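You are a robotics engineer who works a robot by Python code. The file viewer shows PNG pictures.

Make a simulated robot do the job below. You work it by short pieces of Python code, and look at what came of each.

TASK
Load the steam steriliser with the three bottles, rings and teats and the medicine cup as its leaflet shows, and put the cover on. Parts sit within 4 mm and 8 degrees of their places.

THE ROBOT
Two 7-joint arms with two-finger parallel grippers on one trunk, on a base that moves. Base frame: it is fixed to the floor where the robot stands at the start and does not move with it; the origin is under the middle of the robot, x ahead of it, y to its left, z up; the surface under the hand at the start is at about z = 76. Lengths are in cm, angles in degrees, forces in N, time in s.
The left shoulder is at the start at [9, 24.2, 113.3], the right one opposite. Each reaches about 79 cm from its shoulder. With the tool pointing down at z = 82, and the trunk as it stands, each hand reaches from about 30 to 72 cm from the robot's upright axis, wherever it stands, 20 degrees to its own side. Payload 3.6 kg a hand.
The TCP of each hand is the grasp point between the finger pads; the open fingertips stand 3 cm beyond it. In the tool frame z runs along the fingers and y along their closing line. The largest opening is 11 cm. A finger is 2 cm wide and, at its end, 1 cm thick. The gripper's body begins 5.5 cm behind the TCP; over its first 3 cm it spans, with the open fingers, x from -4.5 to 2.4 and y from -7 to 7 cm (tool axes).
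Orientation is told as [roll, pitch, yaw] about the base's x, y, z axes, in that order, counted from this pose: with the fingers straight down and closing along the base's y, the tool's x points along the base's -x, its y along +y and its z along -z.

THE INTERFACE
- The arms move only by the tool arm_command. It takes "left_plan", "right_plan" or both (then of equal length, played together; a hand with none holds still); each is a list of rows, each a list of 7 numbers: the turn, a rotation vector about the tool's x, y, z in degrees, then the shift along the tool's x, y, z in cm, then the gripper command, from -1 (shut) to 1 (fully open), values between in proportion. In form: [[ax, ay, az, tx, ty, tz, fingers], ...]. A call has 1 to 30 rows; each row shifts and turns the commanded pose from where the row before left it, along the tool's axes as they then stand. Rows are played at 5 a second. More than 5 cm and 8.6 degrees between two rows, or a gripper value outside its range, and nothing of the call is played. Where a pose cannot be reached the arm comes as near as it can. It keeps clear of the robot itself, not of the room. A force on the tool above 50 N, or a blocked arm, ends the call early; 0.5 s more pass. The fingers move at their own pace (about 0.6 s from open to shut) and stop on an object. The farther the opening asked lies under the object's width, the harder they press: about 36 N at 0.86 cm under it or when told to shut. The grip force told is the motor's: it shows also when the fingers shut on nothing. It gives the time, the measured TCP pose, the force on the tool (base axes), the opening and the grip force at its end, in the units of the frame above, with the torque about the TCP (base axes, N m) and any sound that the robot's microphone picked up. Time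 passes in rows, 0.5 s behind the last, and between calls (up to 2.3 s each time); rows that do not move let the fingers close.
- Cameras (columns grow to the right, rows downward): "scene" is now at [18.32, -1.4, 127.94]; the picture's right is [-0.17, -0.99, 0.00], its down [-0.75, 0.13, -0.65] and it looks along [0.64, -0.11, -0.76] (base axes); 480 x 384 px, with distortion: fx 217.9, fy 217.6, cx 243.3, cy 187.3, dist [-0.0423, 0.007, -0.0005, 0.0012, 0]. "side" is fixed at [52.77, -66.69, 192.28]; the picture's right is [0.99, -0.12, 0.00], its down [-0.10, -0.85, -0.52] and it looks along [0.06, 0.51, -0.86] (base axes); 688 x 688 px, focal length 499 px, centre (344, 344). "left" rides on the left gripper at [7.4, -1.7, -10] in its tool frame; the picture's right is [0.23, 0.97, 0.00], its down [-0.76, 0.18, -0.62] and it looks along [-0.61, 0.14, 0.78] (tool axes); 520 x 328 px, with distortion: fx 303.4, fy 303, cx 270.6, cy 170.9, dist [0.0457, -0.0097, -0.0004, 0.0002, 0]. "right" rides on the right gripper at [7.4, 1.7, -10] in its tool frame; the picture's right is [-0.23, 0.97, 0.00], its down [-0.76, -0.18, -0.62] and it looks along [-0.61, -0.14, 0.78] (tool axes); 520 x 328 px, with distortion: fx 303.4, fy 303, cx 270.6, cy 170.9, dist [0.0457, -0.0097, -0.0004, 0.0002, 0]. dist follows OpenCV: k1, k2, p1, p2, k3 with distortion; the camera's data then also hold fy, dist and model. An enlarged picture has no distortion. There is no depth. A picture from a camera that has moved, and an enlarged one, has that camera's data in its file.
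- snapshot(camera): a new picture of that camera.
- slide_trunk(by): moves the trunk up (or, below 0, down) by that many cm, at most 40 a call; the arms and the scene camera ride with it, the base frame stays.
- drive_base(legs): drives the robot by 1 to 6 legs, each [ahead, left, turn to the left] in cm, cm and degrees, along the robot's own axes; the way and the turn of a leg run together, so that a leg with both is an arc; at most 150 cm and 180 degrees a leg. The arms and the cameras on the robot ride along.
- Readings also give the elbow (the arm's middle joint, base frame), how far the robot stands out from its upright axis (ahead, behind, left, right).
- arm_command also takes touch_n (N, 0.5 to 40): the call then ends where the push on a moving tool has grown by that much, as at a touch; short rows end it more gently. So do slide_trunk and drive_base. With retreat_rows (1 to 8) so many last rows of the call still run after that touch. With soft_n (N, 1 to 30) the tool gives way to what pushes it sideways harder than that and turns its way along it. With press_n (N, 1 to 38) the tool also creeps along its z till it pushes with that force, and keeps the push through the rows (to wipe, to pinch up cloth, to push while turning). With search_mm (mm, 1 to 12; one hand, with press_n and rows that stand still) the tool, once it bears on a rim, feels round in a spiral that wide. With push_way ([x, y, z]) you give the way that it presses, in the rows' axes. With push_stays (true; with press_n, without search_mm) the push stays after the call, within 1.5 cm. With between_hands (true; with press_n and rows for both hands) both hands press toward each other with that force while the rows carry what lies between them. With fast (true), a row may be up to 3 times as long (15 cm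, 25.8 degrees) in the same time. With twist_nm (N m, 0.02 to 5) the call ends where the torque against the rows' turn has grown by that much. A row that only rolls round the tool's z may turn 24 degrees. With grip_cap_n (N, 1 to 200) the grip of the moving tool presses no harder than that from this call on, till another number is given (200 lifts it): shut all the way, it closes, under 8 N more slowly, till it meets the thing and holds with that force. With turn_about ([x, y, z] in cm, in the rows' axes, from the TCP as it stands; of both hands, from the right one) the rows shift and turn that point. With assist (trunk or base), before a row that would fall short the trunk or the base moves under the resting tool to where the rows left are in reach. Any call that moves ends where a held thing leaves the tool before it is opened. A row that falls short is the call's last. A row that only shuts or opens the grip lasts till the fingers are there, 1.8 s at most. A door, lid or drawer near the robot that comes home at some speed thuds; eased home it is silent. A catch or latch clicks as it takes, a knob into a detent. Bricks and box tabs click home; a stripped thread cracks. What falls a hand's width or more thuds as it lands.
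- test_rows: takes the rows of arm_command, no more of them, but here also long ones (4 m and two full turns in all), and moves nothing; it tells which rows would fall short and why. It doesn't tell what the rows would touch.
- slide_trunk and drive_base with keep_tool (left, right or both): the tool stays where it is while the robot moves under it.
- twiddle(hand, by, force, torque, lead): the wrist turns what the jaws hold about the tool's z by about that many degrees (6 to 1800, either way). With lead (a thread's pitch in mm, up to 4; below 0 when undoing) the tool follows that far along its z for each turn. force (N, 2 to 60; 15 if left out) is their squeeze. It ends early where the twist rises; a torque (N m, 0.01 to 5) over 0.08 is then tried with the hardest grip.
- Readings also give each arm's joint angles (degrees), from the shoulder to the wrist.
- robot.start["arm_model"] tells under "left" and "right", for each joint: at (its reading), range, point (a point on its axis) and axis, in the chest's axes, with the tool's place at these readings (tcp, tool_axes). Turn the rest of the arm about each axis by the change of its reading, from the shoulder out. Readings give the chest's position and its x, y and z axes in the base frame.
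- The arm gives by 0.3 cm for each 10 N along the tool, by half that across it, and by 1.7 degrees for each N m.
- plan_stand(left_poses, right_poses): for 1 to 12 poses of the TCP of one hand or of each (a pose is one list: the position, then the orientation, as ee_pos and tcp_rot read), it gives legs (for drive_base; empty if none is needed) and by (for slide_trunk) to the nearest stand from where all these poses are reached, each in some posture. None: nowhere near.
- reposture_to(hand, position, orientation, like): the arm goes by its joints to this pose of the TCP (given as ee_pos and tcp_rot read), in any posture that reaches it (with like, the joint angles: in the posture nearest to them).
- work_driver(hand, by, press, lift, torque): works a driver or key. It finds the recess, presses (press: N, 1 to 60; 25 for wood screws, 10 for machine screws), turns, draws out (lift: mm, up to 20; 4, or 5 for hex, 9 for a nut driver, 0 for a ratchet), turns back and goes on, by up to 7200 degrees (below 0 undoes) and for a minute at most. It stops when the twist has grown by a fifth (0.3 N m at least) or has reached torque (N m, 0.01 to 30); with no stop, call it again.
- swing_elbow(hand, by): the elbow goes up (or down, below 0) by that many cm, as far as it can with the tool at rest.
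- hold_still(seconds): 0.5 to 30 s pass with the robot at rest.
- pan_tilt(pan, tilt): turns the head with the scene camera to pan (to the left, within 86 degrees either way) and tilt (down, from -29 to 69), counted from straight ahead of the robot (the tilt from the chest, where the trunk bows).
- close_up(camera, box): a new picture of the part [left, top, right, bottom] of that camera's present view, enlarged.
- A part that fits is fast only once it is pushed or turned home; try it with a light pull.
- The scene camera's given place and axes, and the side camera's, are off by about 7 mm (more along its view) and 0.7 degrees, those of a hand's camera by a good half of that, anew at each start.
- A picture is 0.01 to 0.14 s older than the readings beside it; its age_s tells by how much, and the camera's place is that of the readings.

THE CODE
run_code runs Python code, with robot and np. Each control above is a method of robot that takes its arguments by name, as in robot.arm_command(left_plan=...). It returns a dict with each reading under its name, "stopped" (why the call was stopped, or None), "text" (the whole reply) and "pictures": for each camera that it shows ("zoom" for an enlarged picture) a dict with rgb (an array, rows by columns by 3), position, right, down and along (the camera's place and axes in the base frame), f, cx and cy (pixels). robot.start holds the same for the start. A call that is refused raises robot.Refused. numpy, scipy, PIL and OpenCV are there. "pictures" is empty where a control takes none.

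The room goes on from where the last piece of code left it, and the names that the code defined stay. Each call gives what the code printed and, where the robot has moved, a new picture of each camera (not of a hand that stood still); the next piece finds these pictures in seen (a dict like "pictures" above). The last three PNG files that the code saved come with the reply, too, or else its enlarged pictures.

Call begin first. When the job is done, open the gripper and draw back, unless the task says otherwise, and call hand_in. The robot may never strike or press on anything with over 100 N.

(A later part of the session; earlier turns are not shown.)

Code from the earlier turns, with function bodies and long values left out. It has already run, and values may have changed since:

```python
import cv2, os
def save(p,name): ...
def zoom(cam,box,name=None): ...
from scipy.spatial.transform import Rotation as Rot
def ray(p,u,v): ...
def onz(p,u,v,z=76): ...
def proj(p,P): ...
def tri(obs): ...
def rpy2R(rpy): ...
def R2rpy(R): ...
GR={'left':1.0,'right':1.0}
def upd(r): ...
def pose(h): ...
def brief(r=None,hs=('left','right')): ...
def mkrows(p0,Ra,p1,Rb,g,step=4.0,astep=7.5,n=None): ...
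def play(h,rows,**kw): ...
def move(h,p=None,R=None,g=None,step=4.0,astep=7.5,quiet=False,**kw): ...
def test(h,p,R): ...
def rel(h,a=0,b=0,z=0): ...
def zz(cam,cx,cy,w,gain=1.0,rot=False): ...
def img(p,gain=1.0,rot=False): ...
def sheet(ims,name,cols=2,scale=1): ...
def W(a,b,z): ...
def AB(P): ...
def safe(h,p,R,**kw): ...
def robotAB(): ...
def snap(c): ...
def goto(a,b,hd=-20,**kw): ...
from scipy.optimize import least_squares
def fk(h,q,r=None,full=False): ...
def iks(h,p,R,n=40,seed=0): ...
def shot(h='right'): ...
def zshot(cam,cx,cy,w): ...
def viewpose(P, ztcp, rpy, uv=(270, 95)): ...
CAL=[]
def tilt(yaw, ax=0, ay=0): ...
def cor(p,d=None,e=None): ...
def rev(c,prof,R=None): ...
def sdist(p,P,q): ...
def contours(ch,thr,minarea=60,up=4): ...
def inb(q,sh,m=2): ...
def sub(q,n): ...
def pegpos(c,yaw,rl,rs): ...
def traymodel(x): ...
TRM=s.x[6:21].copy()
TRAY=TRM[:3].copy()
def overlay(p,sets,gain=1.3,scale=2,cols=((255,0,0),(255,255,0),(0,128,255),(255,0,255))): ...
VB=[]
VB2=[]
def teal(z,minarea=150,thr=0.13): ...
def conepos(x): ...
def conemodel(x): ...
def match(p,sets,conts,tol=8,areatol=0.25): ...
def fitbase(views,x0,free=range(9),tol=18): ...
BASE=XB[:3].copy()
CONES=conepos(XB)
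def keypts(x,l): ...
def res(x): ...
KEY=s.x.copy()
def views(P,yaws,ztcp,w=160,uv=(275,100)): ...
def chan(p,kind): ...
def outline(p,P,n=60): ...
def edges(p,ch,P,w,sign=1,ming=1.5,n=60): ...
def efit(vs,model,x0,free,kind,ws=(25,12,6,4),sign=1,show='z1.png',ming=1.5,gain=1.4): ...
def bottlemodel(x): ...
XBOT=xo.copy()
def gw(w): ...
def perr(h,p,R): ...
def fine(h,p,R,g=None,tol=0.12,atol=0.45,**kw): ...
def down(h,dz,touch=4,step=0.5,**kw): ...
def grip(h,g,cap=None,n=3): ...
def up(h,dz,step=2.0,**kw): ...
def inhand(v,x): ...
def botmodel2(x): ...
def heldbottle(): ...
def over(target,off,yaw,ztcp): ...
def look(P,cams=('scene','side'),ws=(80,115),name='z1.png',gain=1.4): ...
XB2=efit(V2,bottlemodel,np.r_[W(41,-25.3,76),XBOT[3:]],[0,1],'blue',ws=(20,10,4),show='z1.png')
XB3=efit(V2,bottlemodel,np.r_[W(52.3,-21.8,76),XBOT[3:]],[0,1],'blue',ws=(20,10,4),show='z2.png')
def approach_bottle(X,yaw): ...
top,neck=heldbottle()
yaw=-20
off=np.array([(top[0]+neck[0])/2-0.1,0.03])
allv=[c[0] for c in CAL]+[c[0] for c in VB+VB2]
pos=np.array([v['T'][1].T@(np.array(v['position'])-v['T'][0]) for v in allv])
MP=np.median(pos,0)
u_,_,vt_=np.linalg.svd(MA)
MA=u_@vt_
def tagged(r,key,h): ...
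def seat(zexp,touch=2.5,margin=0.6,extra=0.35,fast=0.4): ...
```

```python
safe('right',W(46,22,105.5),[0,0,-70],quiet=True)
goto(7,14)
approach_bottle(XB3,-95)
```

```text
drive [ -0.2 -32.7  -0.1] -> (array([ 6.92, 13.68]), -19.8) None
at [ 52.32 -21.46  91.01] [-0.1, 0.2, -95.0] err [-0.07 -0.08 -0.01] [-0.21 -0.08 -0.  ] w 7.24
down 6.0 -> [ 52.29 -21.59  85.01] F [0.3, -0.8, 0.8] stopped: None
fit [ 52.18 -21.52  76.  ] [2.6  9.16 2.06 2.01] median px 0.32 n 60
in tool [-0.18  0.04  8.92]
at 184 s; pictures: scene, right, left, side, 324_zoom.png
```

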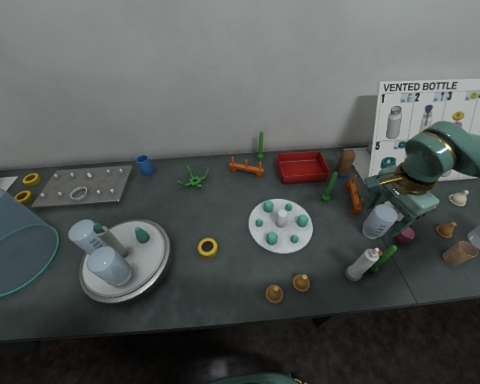

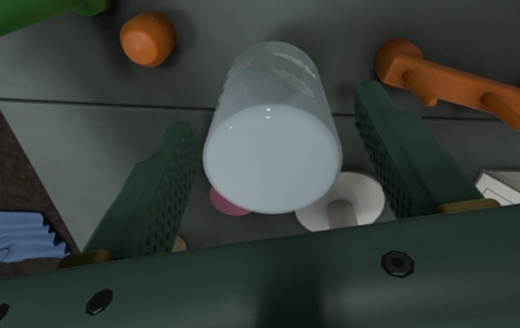

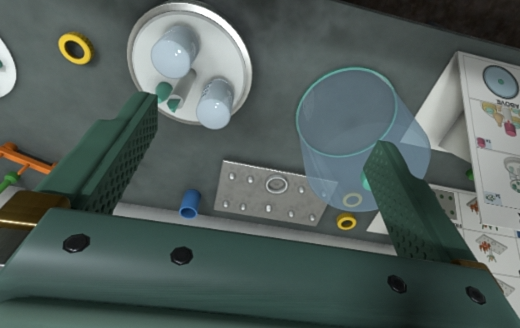

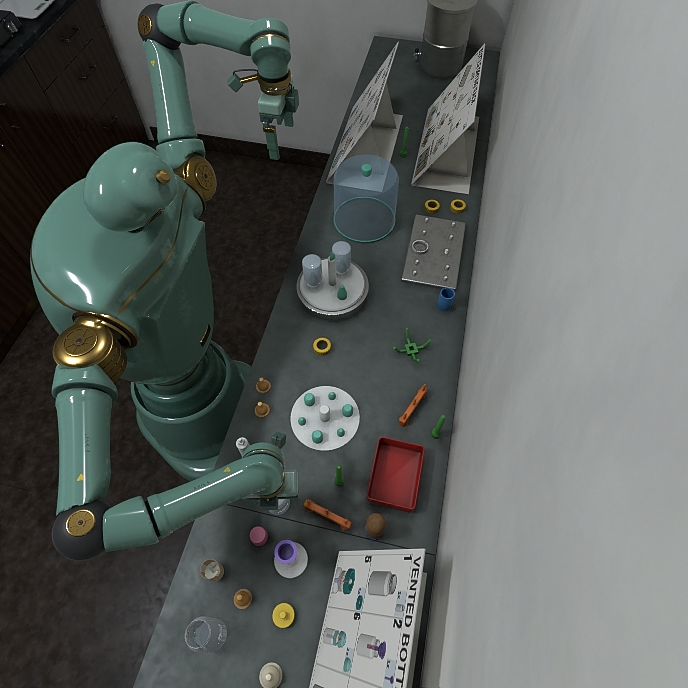

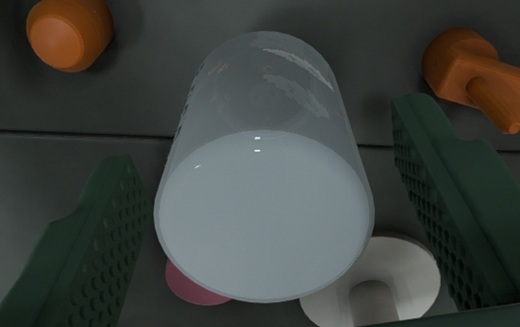

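```python
grip('right',-1,cap=12,n=3)
up('right',3,step=1.0); up('right',17,step=2.5)
upd(robot.hold_still(seconds=0.5))
top,neck=heldbottle()
safe('right',W(48,-5,105.5),[0,0,-67],step=3,quiet=True)
goto(7,42)
yaw=-67; off=np.array([(top[0]+neck[0])/2-0.1,0.0])
safe('right',over(CONES[2],off,yaw,105),[0,0,yaw],step=3,quiet=True)
fine('right',over(CONES[2],off,yaw,94.7),[0,0,yaw],step=2)
_=look(BASE+[0,0,6],name='z2.png')
```

```text
grip w 5.08 force 10.5 F [0.4, -0.2, -0.4] None
t 186.9 stopped: None base [11.19, 10.52, -19.8]
  right [41.68, -38.0, 87.94] [-0.2, 0.2, -94.6] F [0.2, -0.7, -0.5] T [0.01, -0.01, 0.01] w 5.08 g 10.2 q [103.9, 71.2, -100.9, 113.6, -122.7, 97.6, -92.4]
  >> right joints allow a turn about the tool's z of: [270.0, -80.0]
t 188.7 stopped: None base [11.19, 10.52, -19.8]
  right [41.64, -38.09, 104.96] [-0.2, 0.2, -94.6] F [-0.5, -1.0, 0.6] T [-0.01, -0.03, -0.01] w 5.03 g 10.5 q [128.6, 68.8, -98.6, 109.6, -120.7, 127.4, -109.0]
  >> right joints allow a turn about the tool's z of: [300.0, -60.0]
fit [ 52.13 -21.54 105.32] [ 2.6   9.16  2.06  2.01 -0.27  0.08] median px 0.27 n 60
top in tool [-0.11 -0.   -0.27] neck in tool [-0.19  0.03  8.89]
drive [ 0.2 28.3 -0.2] -> (array([ 7.03, 42.6 ]), -20.2) None
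at [53.52 36.3  94.78] [0.0, -0.1, -66.9] err [ 0.07 -0.01 -0.08] [ 0.09  0.04 -0.1 ] w 5.06
at 198 s; pictures: scene, right, left, side, z1.png, z2.png
```

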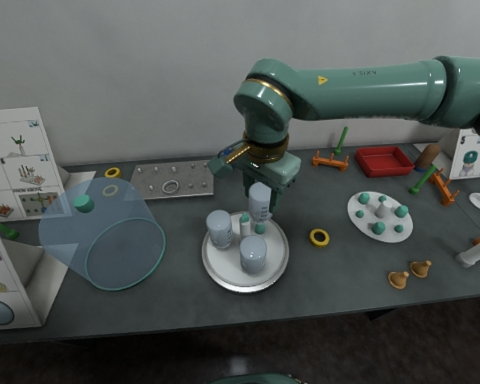

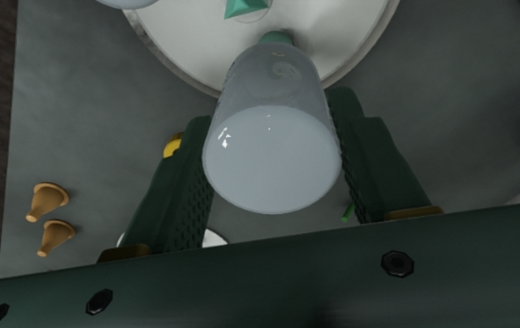

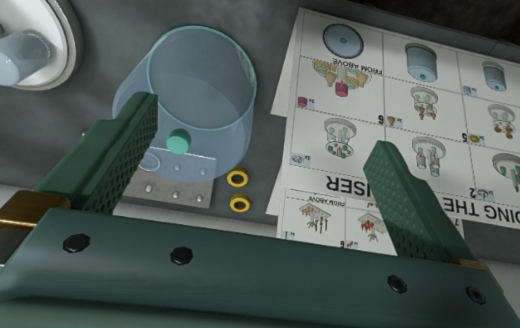

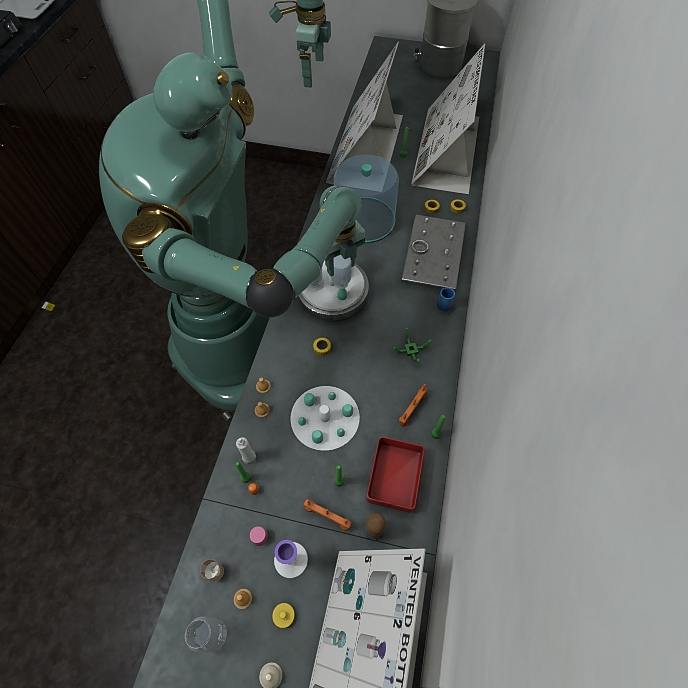

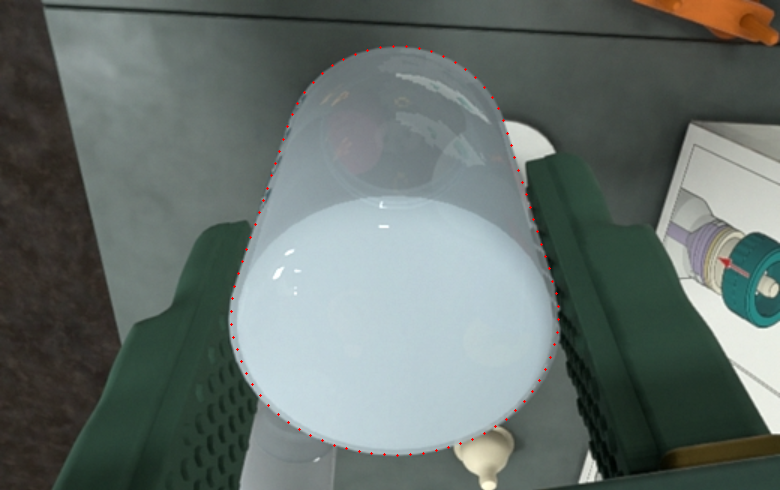

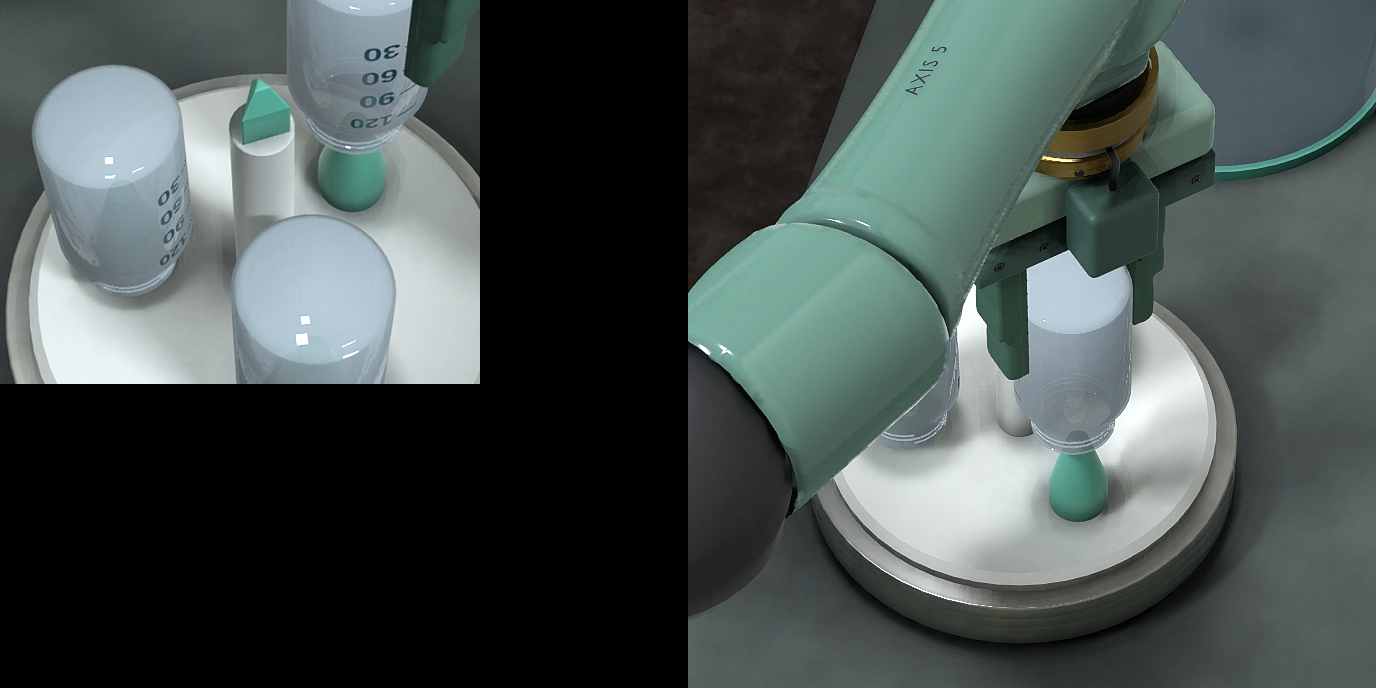

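```python
r=seat(89.2)
if pose('right')[0][2]<89.55:
    grip('right',gw(7.0),n=3); up('right',8,step=1.5); up('right',8,step=3)
    move('right',g=1,quiet=True)
    VC=views(BASE+[0,0,5],[-70,-10],106,w=330,uv=(275,100))
    def bm3(x): return [rev([x[2*k],x[2*k+1],x[6]],[(XBOT[6],0),(XBOT[3],XBOT[5]),(XBOT[3],XBOT[4]-.45),(XBOT[3]-.12,XBOT[4]-.15),(XBOT[3]-.45,XBOT[4])]) for k in range(3)]
    x=np.r_[np.array(CONES)[:,:2].ravel(),80.15]
    ims=[]
    for v in VC:
        a=cv2.resize(img(v,1.3),None,fx=1.5,fy=1.5).copy()
        for Pm in bm3(x):
            for u,w in outline(cor(v),Pm,60)[0]: cv2.circle(a,(int(u*1.5),int(w*1.5)),1,(255,0,0),-1)
        for u,w in proj(cor(v),np.vstack([keypts(KEY,'b'),keypts(KEY,'m')])): cv2.circle(a,(int(u*1.5),int(w*1.5)),2,(255,255,0),-1)
        ims.append(a)
    sheet(ims,'z1.png')
_=look(BASE+[0,0,6],name='z2.png')
```

```text
down 4.979999999999999 -> [53.49 36.29 89.73] F [0.1, -1.3, -0.1] stopped: None
down 0.95 -> [53.58 36.33 89.13] F [0.6, -1.0, 0.1] stopped: stopped in row 10 (right hand): the force on the tool changed by as much as was asked; the commanded pose now lies on the row's line, as far along as the tool got
t 204.0 stopped: None base [21.17, 37.59, -20.2]
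  right [62.76, 15.81, 89.13] [0.0, 0.0, -66.9] F [0.1, -0.9, 0.7] T [0.01, -0.05, -0.01] w 5.06 g 11.1 q [104.3, 23.1, -98.9, 104.8, -120.2, 98.1, -81.6]
grip w 6.94 force 0.1 F [-0.8, 0.8, 0.1] None
t 206.5 stopped: None base [21.17, 37.59, -20.2]
  right [62.61, 15.86, 97.22] [0.0, 0.0, -67.4] F [1.0, -0.1, -0.5] T [-0.01, 0.03, 0.01] w 6.94 g 0.0 q [113.3, 23.5, -95.1, 104.6, -113.5, 105.1, -85.4]
  >> right joints allow a turn about the tool's z of: [280.0, -90.0]
t 207.5 stopped: None base [21.17, 37.59, -20.2]
  right [62.69, 15.94, 105.08] [0.0, 0.1, -67.4] F [-0.1, -1.5, 0.0] T [0.0, -0.03, 0.01] w 6.94 g 0.0 q [122.8, 22.9, -92.2, 100.6, -107.3, 112.7, -91.9]
  >> right joints allow a turn about the tool's z of: [290.0, -80.0]
view -70 [ 46.27  46.25 106.07]
view -10 [ 42.73  40.07 105.93]
at 212 s; pictures: scene, right, side, z1.png, z2.png
```

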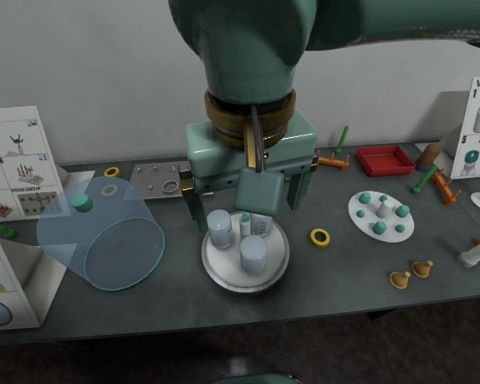

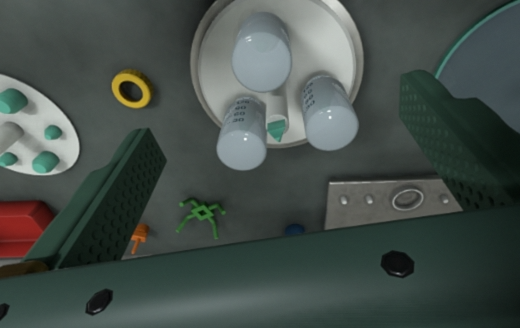

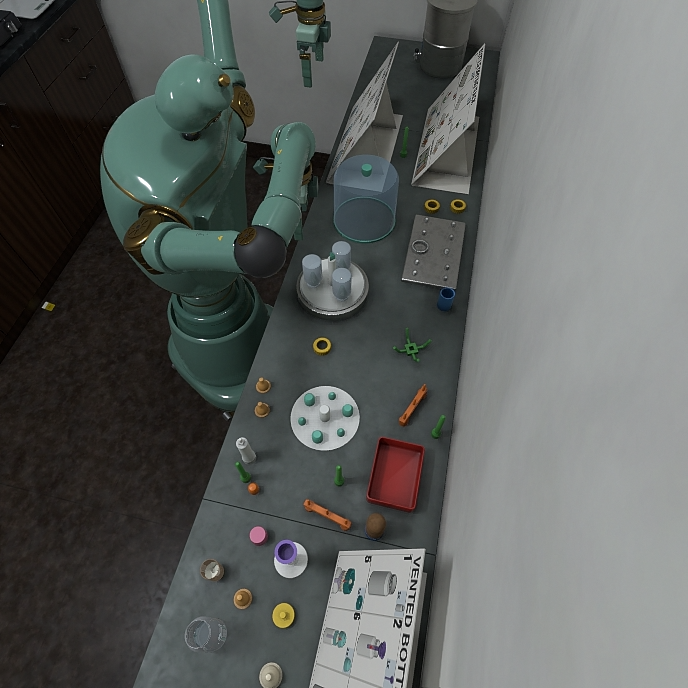

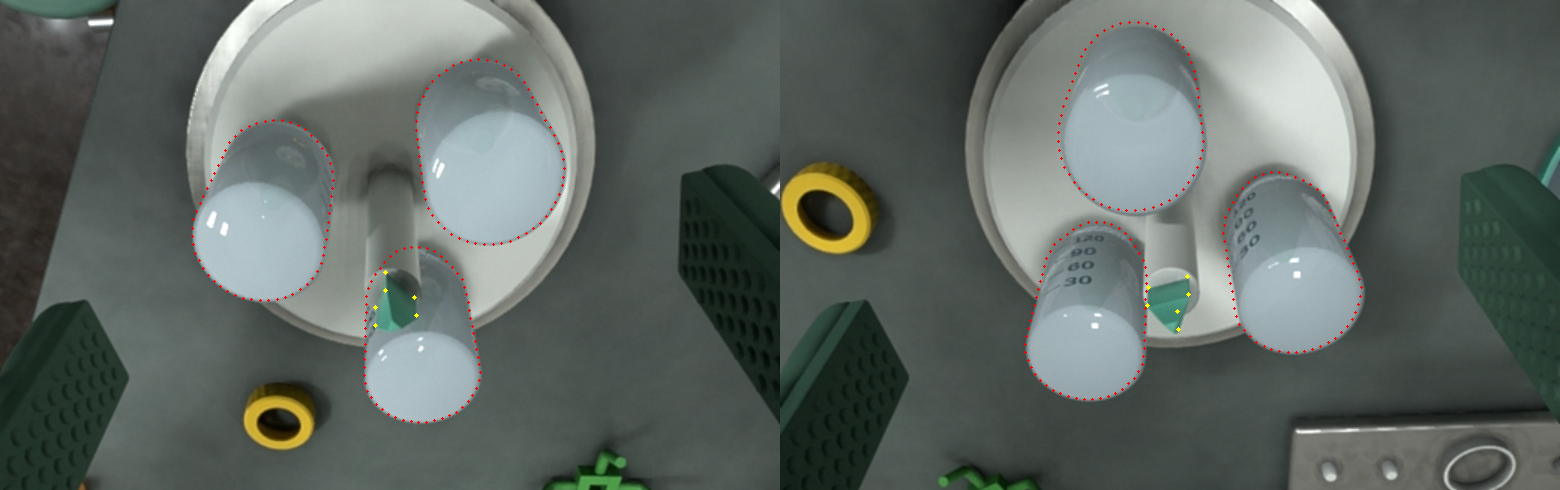

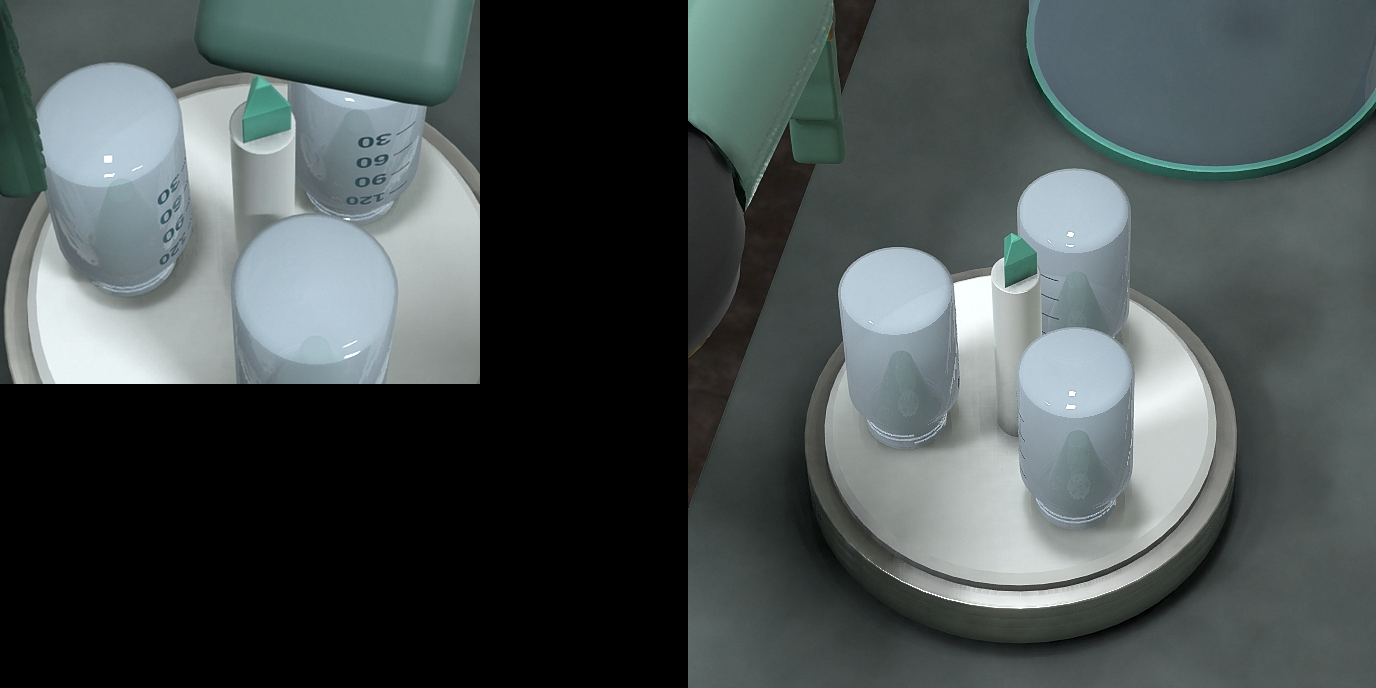

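```python
def postmodel(x): return [rev(x[:3],[(x[3],0),(x[3],x[4]-0.2),(x[3]-0.2,x[4])])]
xp=efit([CAL[i][1] for i in (0,6,10,11,12,13)],postmodel,np.r_[TRAY,1.3,4.6],[3,4],'bright',ws=(8,4,3),sign=0,show='z1.png',ming=1.0)
TPOST=xp[3:].copy()
safe('right',W(50,15,104),[0,0,-70],quiet=True)
VT=views(TRAY,[-70],96,w=320)
def fittray(vs,x0,free=(0,1,4),show='z2.png'):
    return efit(vs,lambda x: traymodel(x)[1],x0,free,'teal',ws=(10,5,3),show=show)
xt=fittray(VT,TRM)
```

```text
fit [57.32  1.55 76.27] [1.29 4.85] median px 1.06 n 355
view -70 [53.87  7.16 95.89]
fit [57.31  1.59 76.27] [8.59 5.49 5.81 5.8  1.32 1.92 0.87 2.85 0.92 0.71 0.49 1.72] median px 0.27 n 360
at 216 s; pictures: scene, right, side, z1.png, z2.png
```

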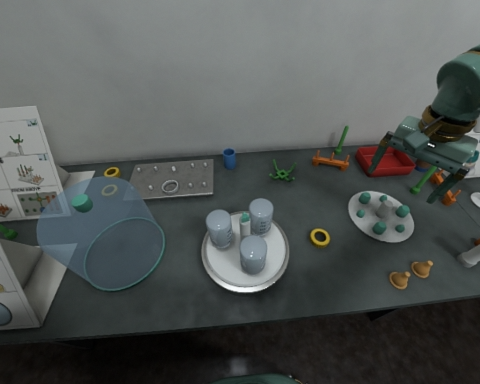

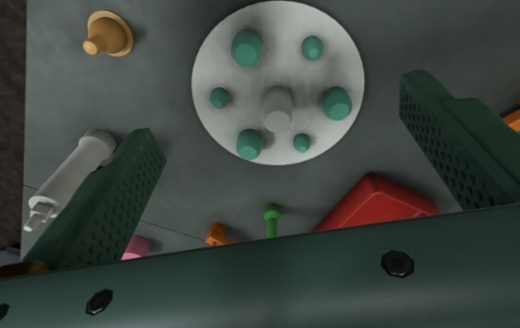

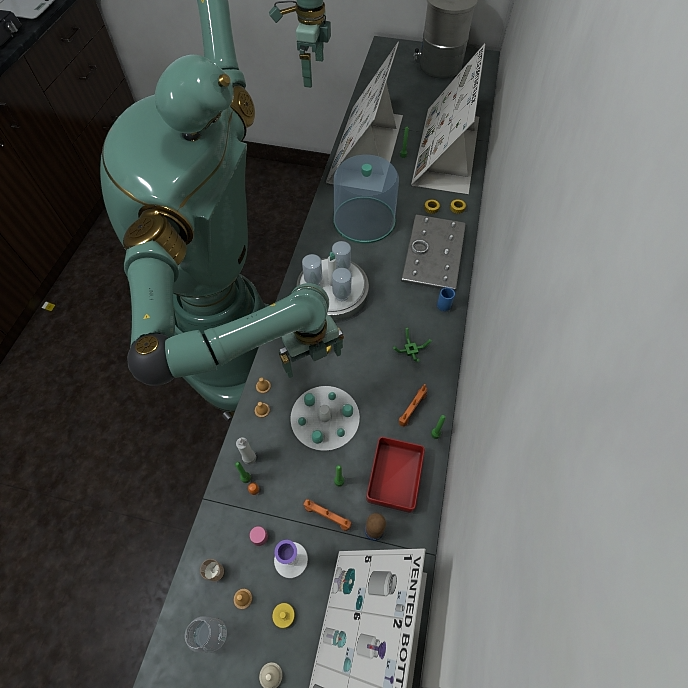

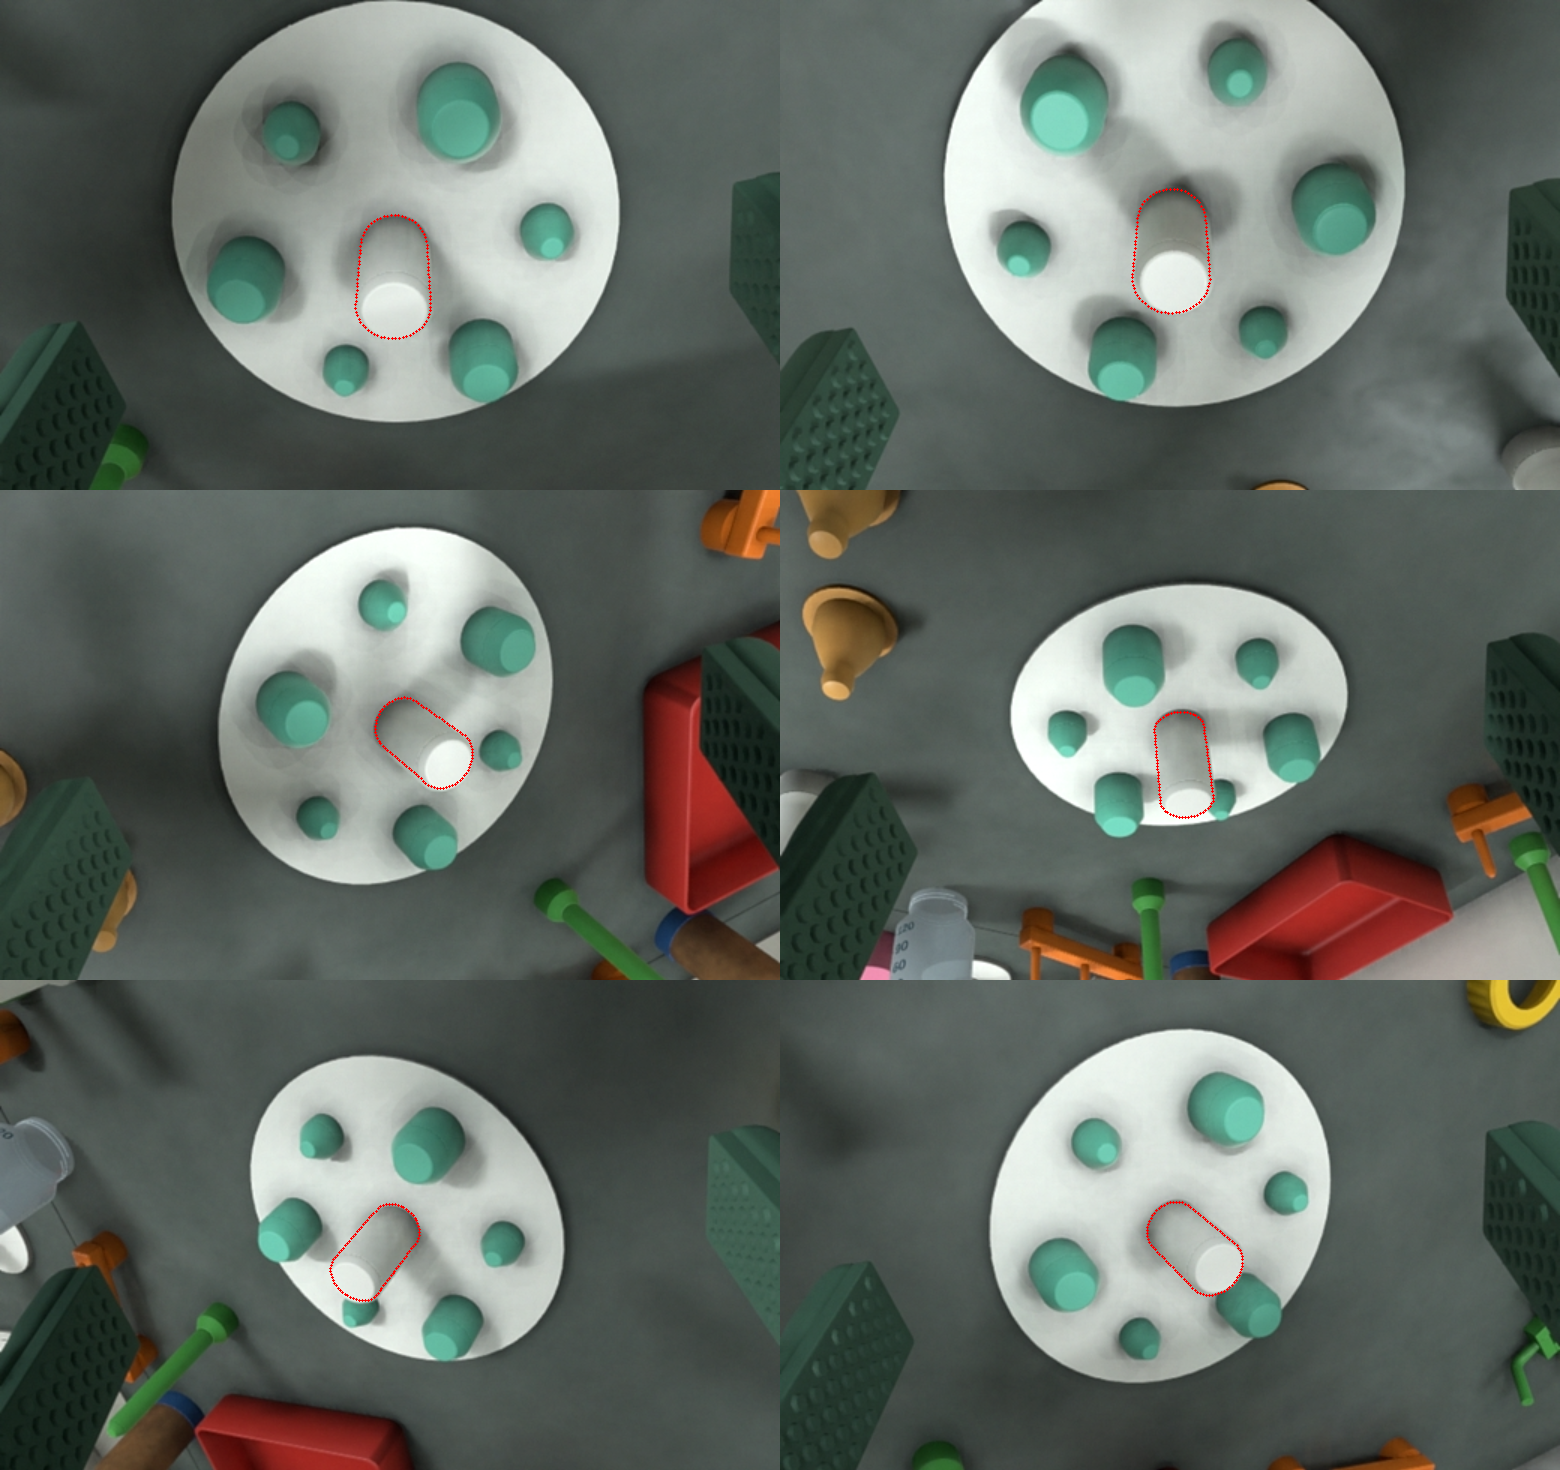

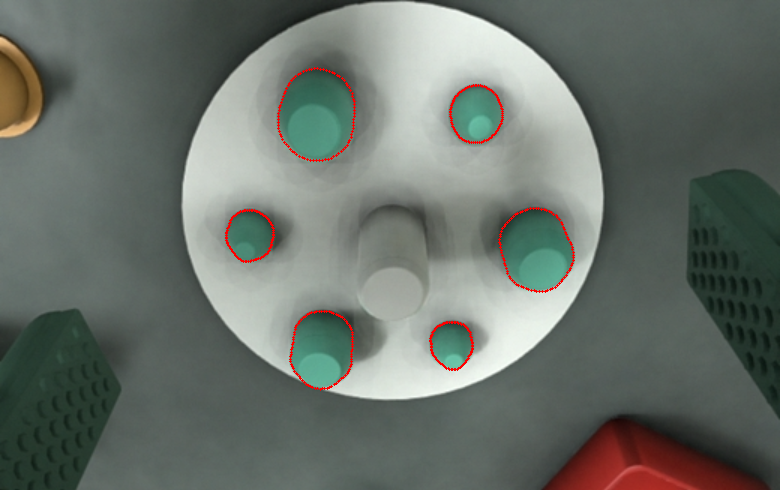

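```python
yaw=-54.4
safe('right',[TRAY[0],TRAY[1],92],[0,0,yaw],g=gw(4.6),quiet=True)
fine('right',[TRAY[0],TRAY[1],85.5],[0,0,yaw],step=2)
r=down('right',5.3)
upd(robot.hold_still(seconds=0.5))
v=zshot('right',270,100,520); x=fittray([v],TRM); print('in tool',inhand(v,x))
```

```text
at [57.38  1.42 85.31] [0.4, 0.1, -54.4] err [-0.01  0.14  0.19] [-0.31  0.27  0.  ] w 4.55
down 5.3 -> [57.27  1.67 79.99] F [0.3, -0.2, -0.8] stopped: None
fit [57.32  1.59 76.27] [8.59 5.76 5.81 5.8  1.32 1.92 0.87 2.85 0.92 0.71 0.49 1.72] median px 0.73 n 235
in tool [-0.05 -0.01  3.7 ]
at 225 s; pictures: scene, right, side, z2.png
```

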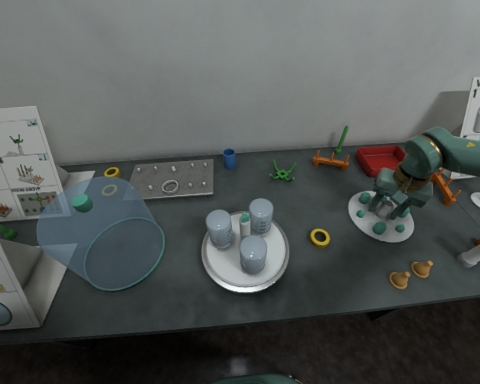

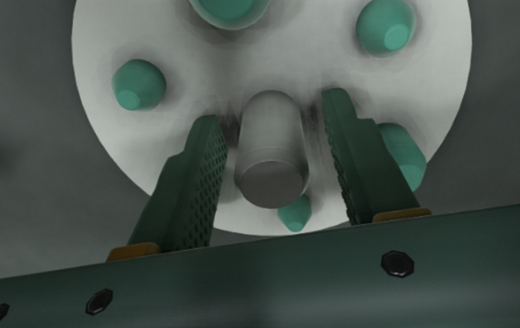

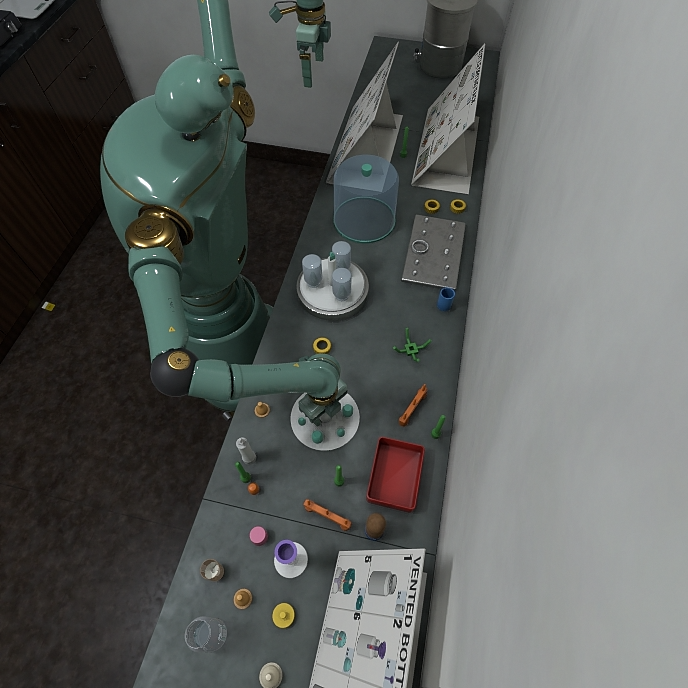

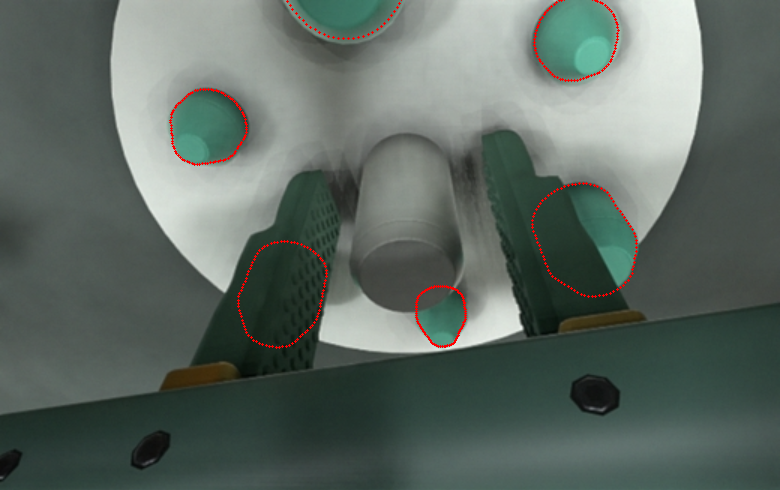

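```python
grip('right',-1,cap=18,n=3)
up('right',3,step=1.0); up('right',18,step=2.5)
upd(robot.hold_still(seconds=0.5))
def tray6(x,which=(1,2,3,4)):
    R=Rot.from_rotvec(np.radians([x[4],x[5],0])).as_matrix()
    y=TRM.copy(); y[:3]=0; y[4]=x[3]; disc,pegs,_=traymodel(y)
    return [disc@R.T+x[:3]]+[pegs[k]@R.T+x[:3] for k in which]
def fit6(vs,x0,which,show='z1.png',free=range(6),ws=(8,4,3)):
    ps=[cor(v) for v in vs]; x=np.array(x0,float); free=list(free)
    chs=[(chan(p,'bright'),chan(p,'teal')) for p in ps]
    for w in ws:
        E=[[edges(p,c[0 if i==0 else 1],P,w,1,4 if i==0 else 3,n=200 if i==0 else 50) for i,P in enumerate(tray6(x,which))] for p,c in zip(ps,chs)]
        def res(v):
            y=x.copy(); y[free]=v; M=tray6(y,which)
            return np.concatenate([sdist2(p,P,q) for p,e in zip(ps,E) for P,q in zip(M,e) if len(q)])
        s=least_squares(res,x[free],loss='cauchy',f_scale=0.7); x[free]=s.x
    print('tray',AB(x[:3]),'yaw',x[3].round(2),'tilt',x[4:],'median px',np.median(np.abs(s.fun)).round(2))
    ims=[]
    for p in ps:
        a=cv2.resize(img(p,1.3),None,fx=1.5,fy=1.5).copy()
        for P in tray6(x,which):
            for u,v in outline(p,P,90)[0]: cv2.circle(a,(int(u*1.5),int(v*1.5)),1,(255,0,0),-1)
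        ims.append(a)
    if show: sheet(ims,show,cols=min(2,len(ims)))
    return x
def sdist2(p,P,q):
    h=cv2.convexHull(proj(p,P).astype(np.float32),returnPoints=False)[:,0]; V=proj(p,P)[h]
    e=np.roll(V,-1,0)-V; L=np.linalg.norm(e,axis=1); k=L>1e-6; V,e,L=V[k],e[k],L[k]
    n=np.c_[e[:,1],-e[:,0]]/L[:,None]; n*=np.sign(((V-V.mean(0))*n).sum(1))[:,None]
    return (q@n.T-(V*n).sum(1)).max(1)
sdist=sdist2
v=zshot('right',270,100,520); tp,R=v['T']
x=fit6([v],np.r_[tp+R@[0,0,3.7],5.7,0,0],(1,3,5))
print('in tool',inhand(v,x),'tool rpy',R2rpy(R))
```

```text
grip w 2.67 force 17.1 F [-0.3, -0.4, 1.4] None
t 227.1 stopped: None base [21.17, 37.59, -20.2]
  right [54.41, -18.12, 82.96] [0.3, 0.2, -54.4] F [-0.2, 0.8, -1.4] T [-0.01, 0.01, -0.01] w 2.67 g 17.5 q [102.4, 65.8, -108.0, 94.3, -115.8, 85.5, -141.8]
  >> right joints allow a turn about the tool's z of: [320.0, -30.0]
t 229.1 stopped: None base [21.17, 37.59, -20.2]
  right [54.38, -18.07, 101.13] [0.3, 0.1, -54.3] F [0.2, 0.0, -0.9] T [-0.02, 0.02, 0.03] w 2.67 g 17.0 q [125.7, 66.7, -105.5, 95.3, -119.2, 116.8, -156.9]
  >> right joints allow a turn about the tool's z of: [350.0, -20.0]
tray [57.38  1.7  97.24] yaw 5.79 tilt [ 0.03 -0.3 ] median px 0.26
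in tool [ 0.   -0.01  3.74] tool rpy [  0.33   0.17 -54.36]
at 230 s; pictures: scene, right, side, z1.png
```

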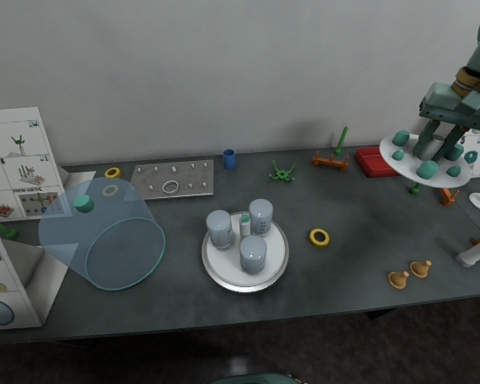

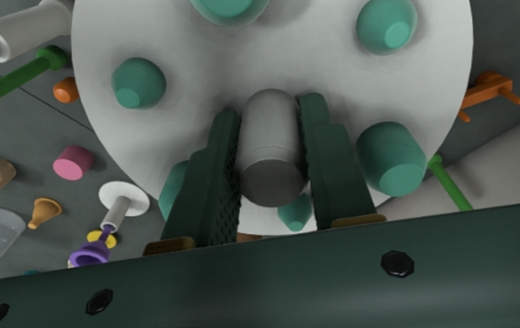

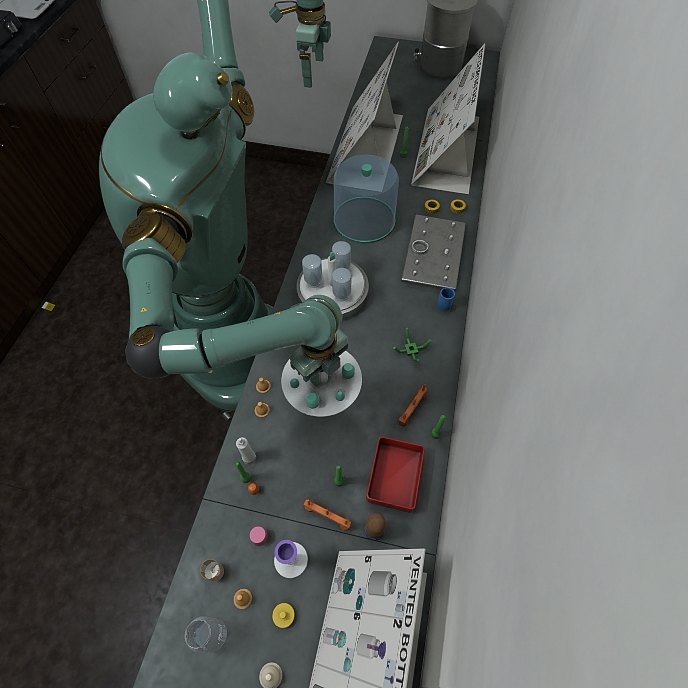

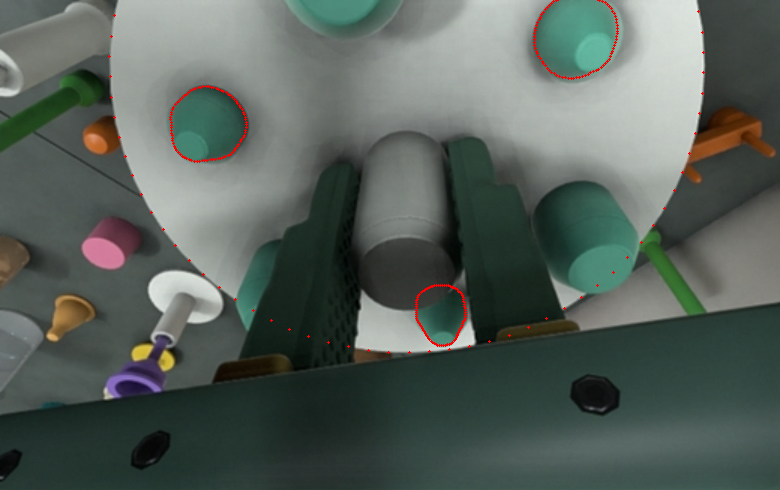

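```python
yaw=-7.0
safe('right',[BASE[0],BASE[1],101.5],[0,0,yaw],step=2.5,astep=5,quiet=True)
fine('right',[BASE[0],BASE[1],98.2],[0,0,yaw],step=1.5)
v=zshot('right',270,100,520); tp,R=v['T']
x=fit6([v],np.r_[tp+R@[0,0,3.74],53.15,0,0],(1,3,5),show=None); print('off',x[:2]-BASE[:2])
r=down('right',2.9,touch=3,step=0.15)
r=upd(robot.hold_still(seconds=0.6)); brief(r,('right',))
_=look(BASE+[0,0,10],name='z2.png')
```

```text
at [49.86 40.04 98.15] [0.1, 0.1, -7.3] err [ 0.21 -0.04  0.05] [-0.11 -0.09  0.3 ] w 2.67
tray [49.95 40.25 94.44] yaw 52.74 tilt [-0.02 -0.15] median px 0.23
off [-0.06  0.21]
down 2.9 -> [50.01 39.96 95.4 ] F [-0.3, -2.3, -1.0] stopped: stopped in row 20 (right hand): the force on the tool changed by as much as was asked; the commanded pose now lies on the row's line, as far along as the tool got
t 242.5 stopped: None base [21.17, 37.59, -20.2]
  right [60.66, 20.45, 95.4] [0.0, 0.2, -7.3] F [1.1, -1.5, -1.7] T [-0.03, 0.03, 0.02] w 2.67 g 17.0 q [113.7, 17.9, -96.0, 108.4, -112.2, 101.6, -134.8]
at 243 s; pictures: scene, right, side, z2.png
```

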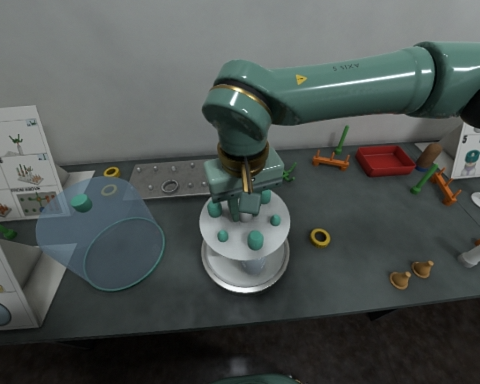

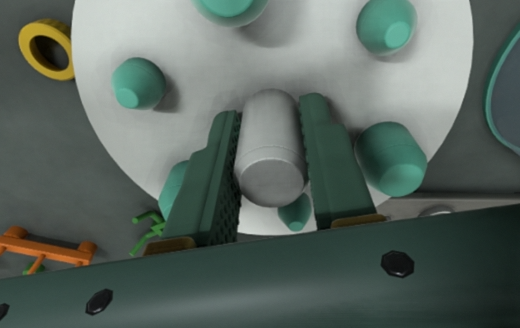

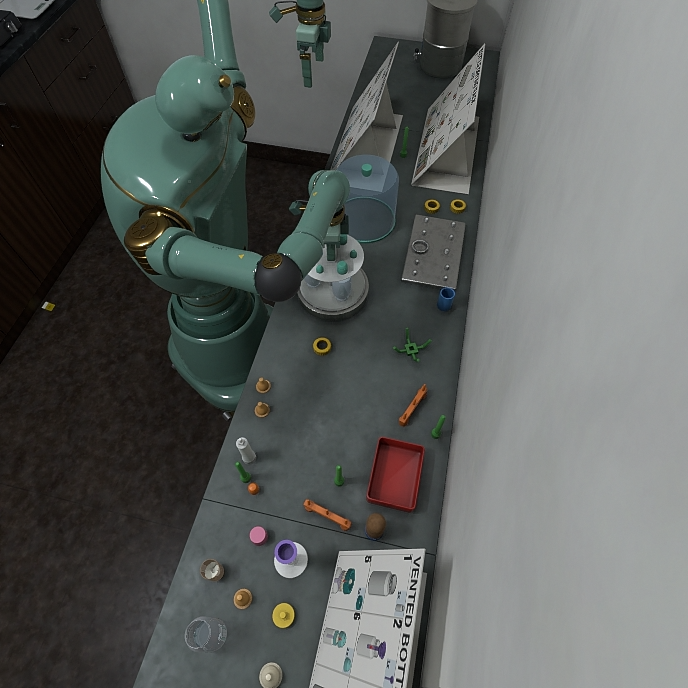

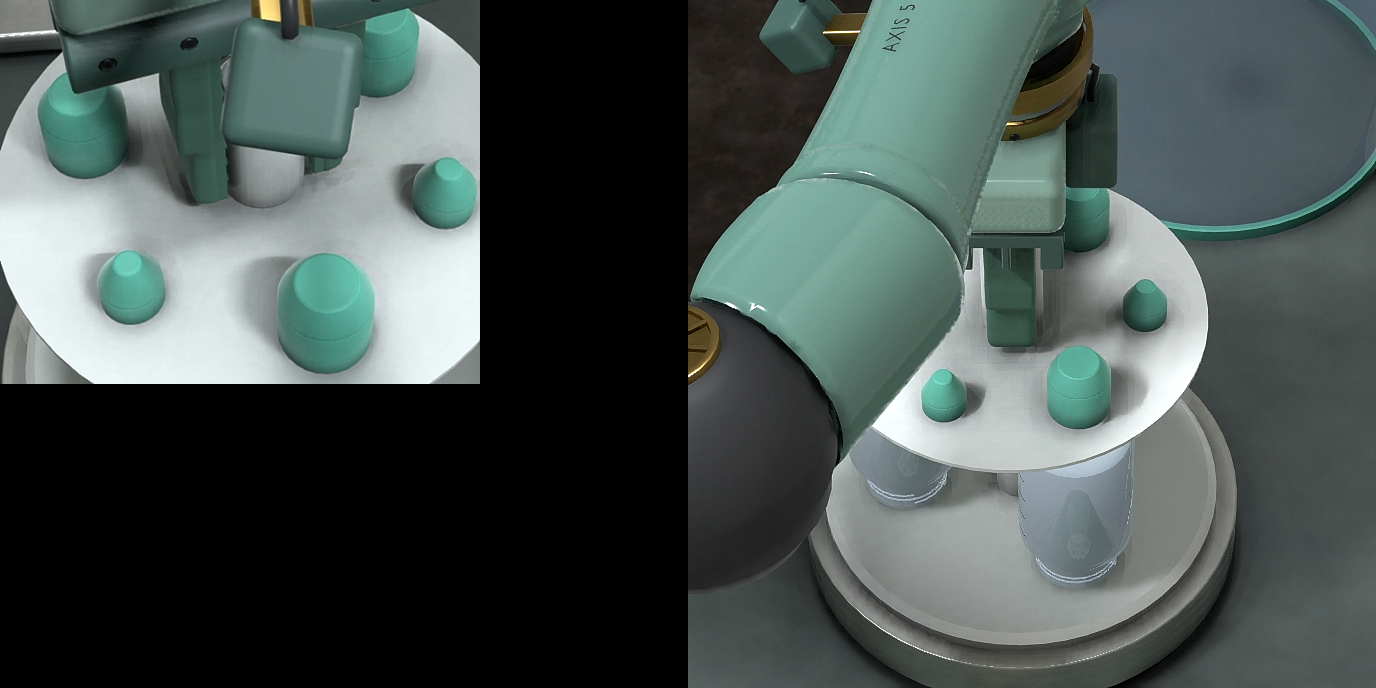

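```python
def nudge(h,d,n=1):
    p0,R=pose(h); t=R.T@np.array(d)/n
    return play(h,[[0,0,0,*map(float,t),GR[h]]]*n)
nudge('right',[0.03,-0.1,0]); r=upd(robot.hold_still(seconds=0.8)); brief(r,('right',))
r=down('right',1.2,touch=4,step=0.08)
r=upd(robot.hold_still(seconds=0.8)); brief(r,('right',))
v=zshot('right',270,100,520); tp,R=v['T']
x=fit6([v],np.r_[tp+R@[0,0,3.74],53.15,0,0],(1,3,5),show=None); print('off',x[:2]-BASE[:2])
```

```text
t 243.8 stopped: None base [21.17, 37.59, -20.2]
  right [60.71, 20.44, 95.41] [0.1, 0.2, -7.3] F [0.2, -0.6, -1.2] T [0.0, 0.06, -0.03] w 2.67 g 17.4 q [113.6, 18.0, -96.0, 108.3, -112.2, 101.6, -135.0]
down 1.2 -> [50.09 40.   94.55] F [-0.3, 0.0, -1.2] stopped: stopped in row 14 (right hand): the force on the tool changed by as much as was asked; the commanded pose now lies on the row's line, as far along as the tool got
t 247.9 stopped: None base [21.17, 37.59, -20.2]
  right [60.76, 20.46, 94.55] [0.1, 0.2, -7.3] F [0.0, 0.6, -1.0] T [0.02, 0.01, 0.0] w 2.67 g 16.6 q [112.8, 18.0, -96.6, 108.4, -112.8, 100.8, -134.5]
tray [50.12 40.05 90.85] yaw 52.88 tilt [ 0.   -0.21] median px 0.24
off [ 0.03 -0.03]
at 248 s; pictures: scene, right, side, 416_zoom.png
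```

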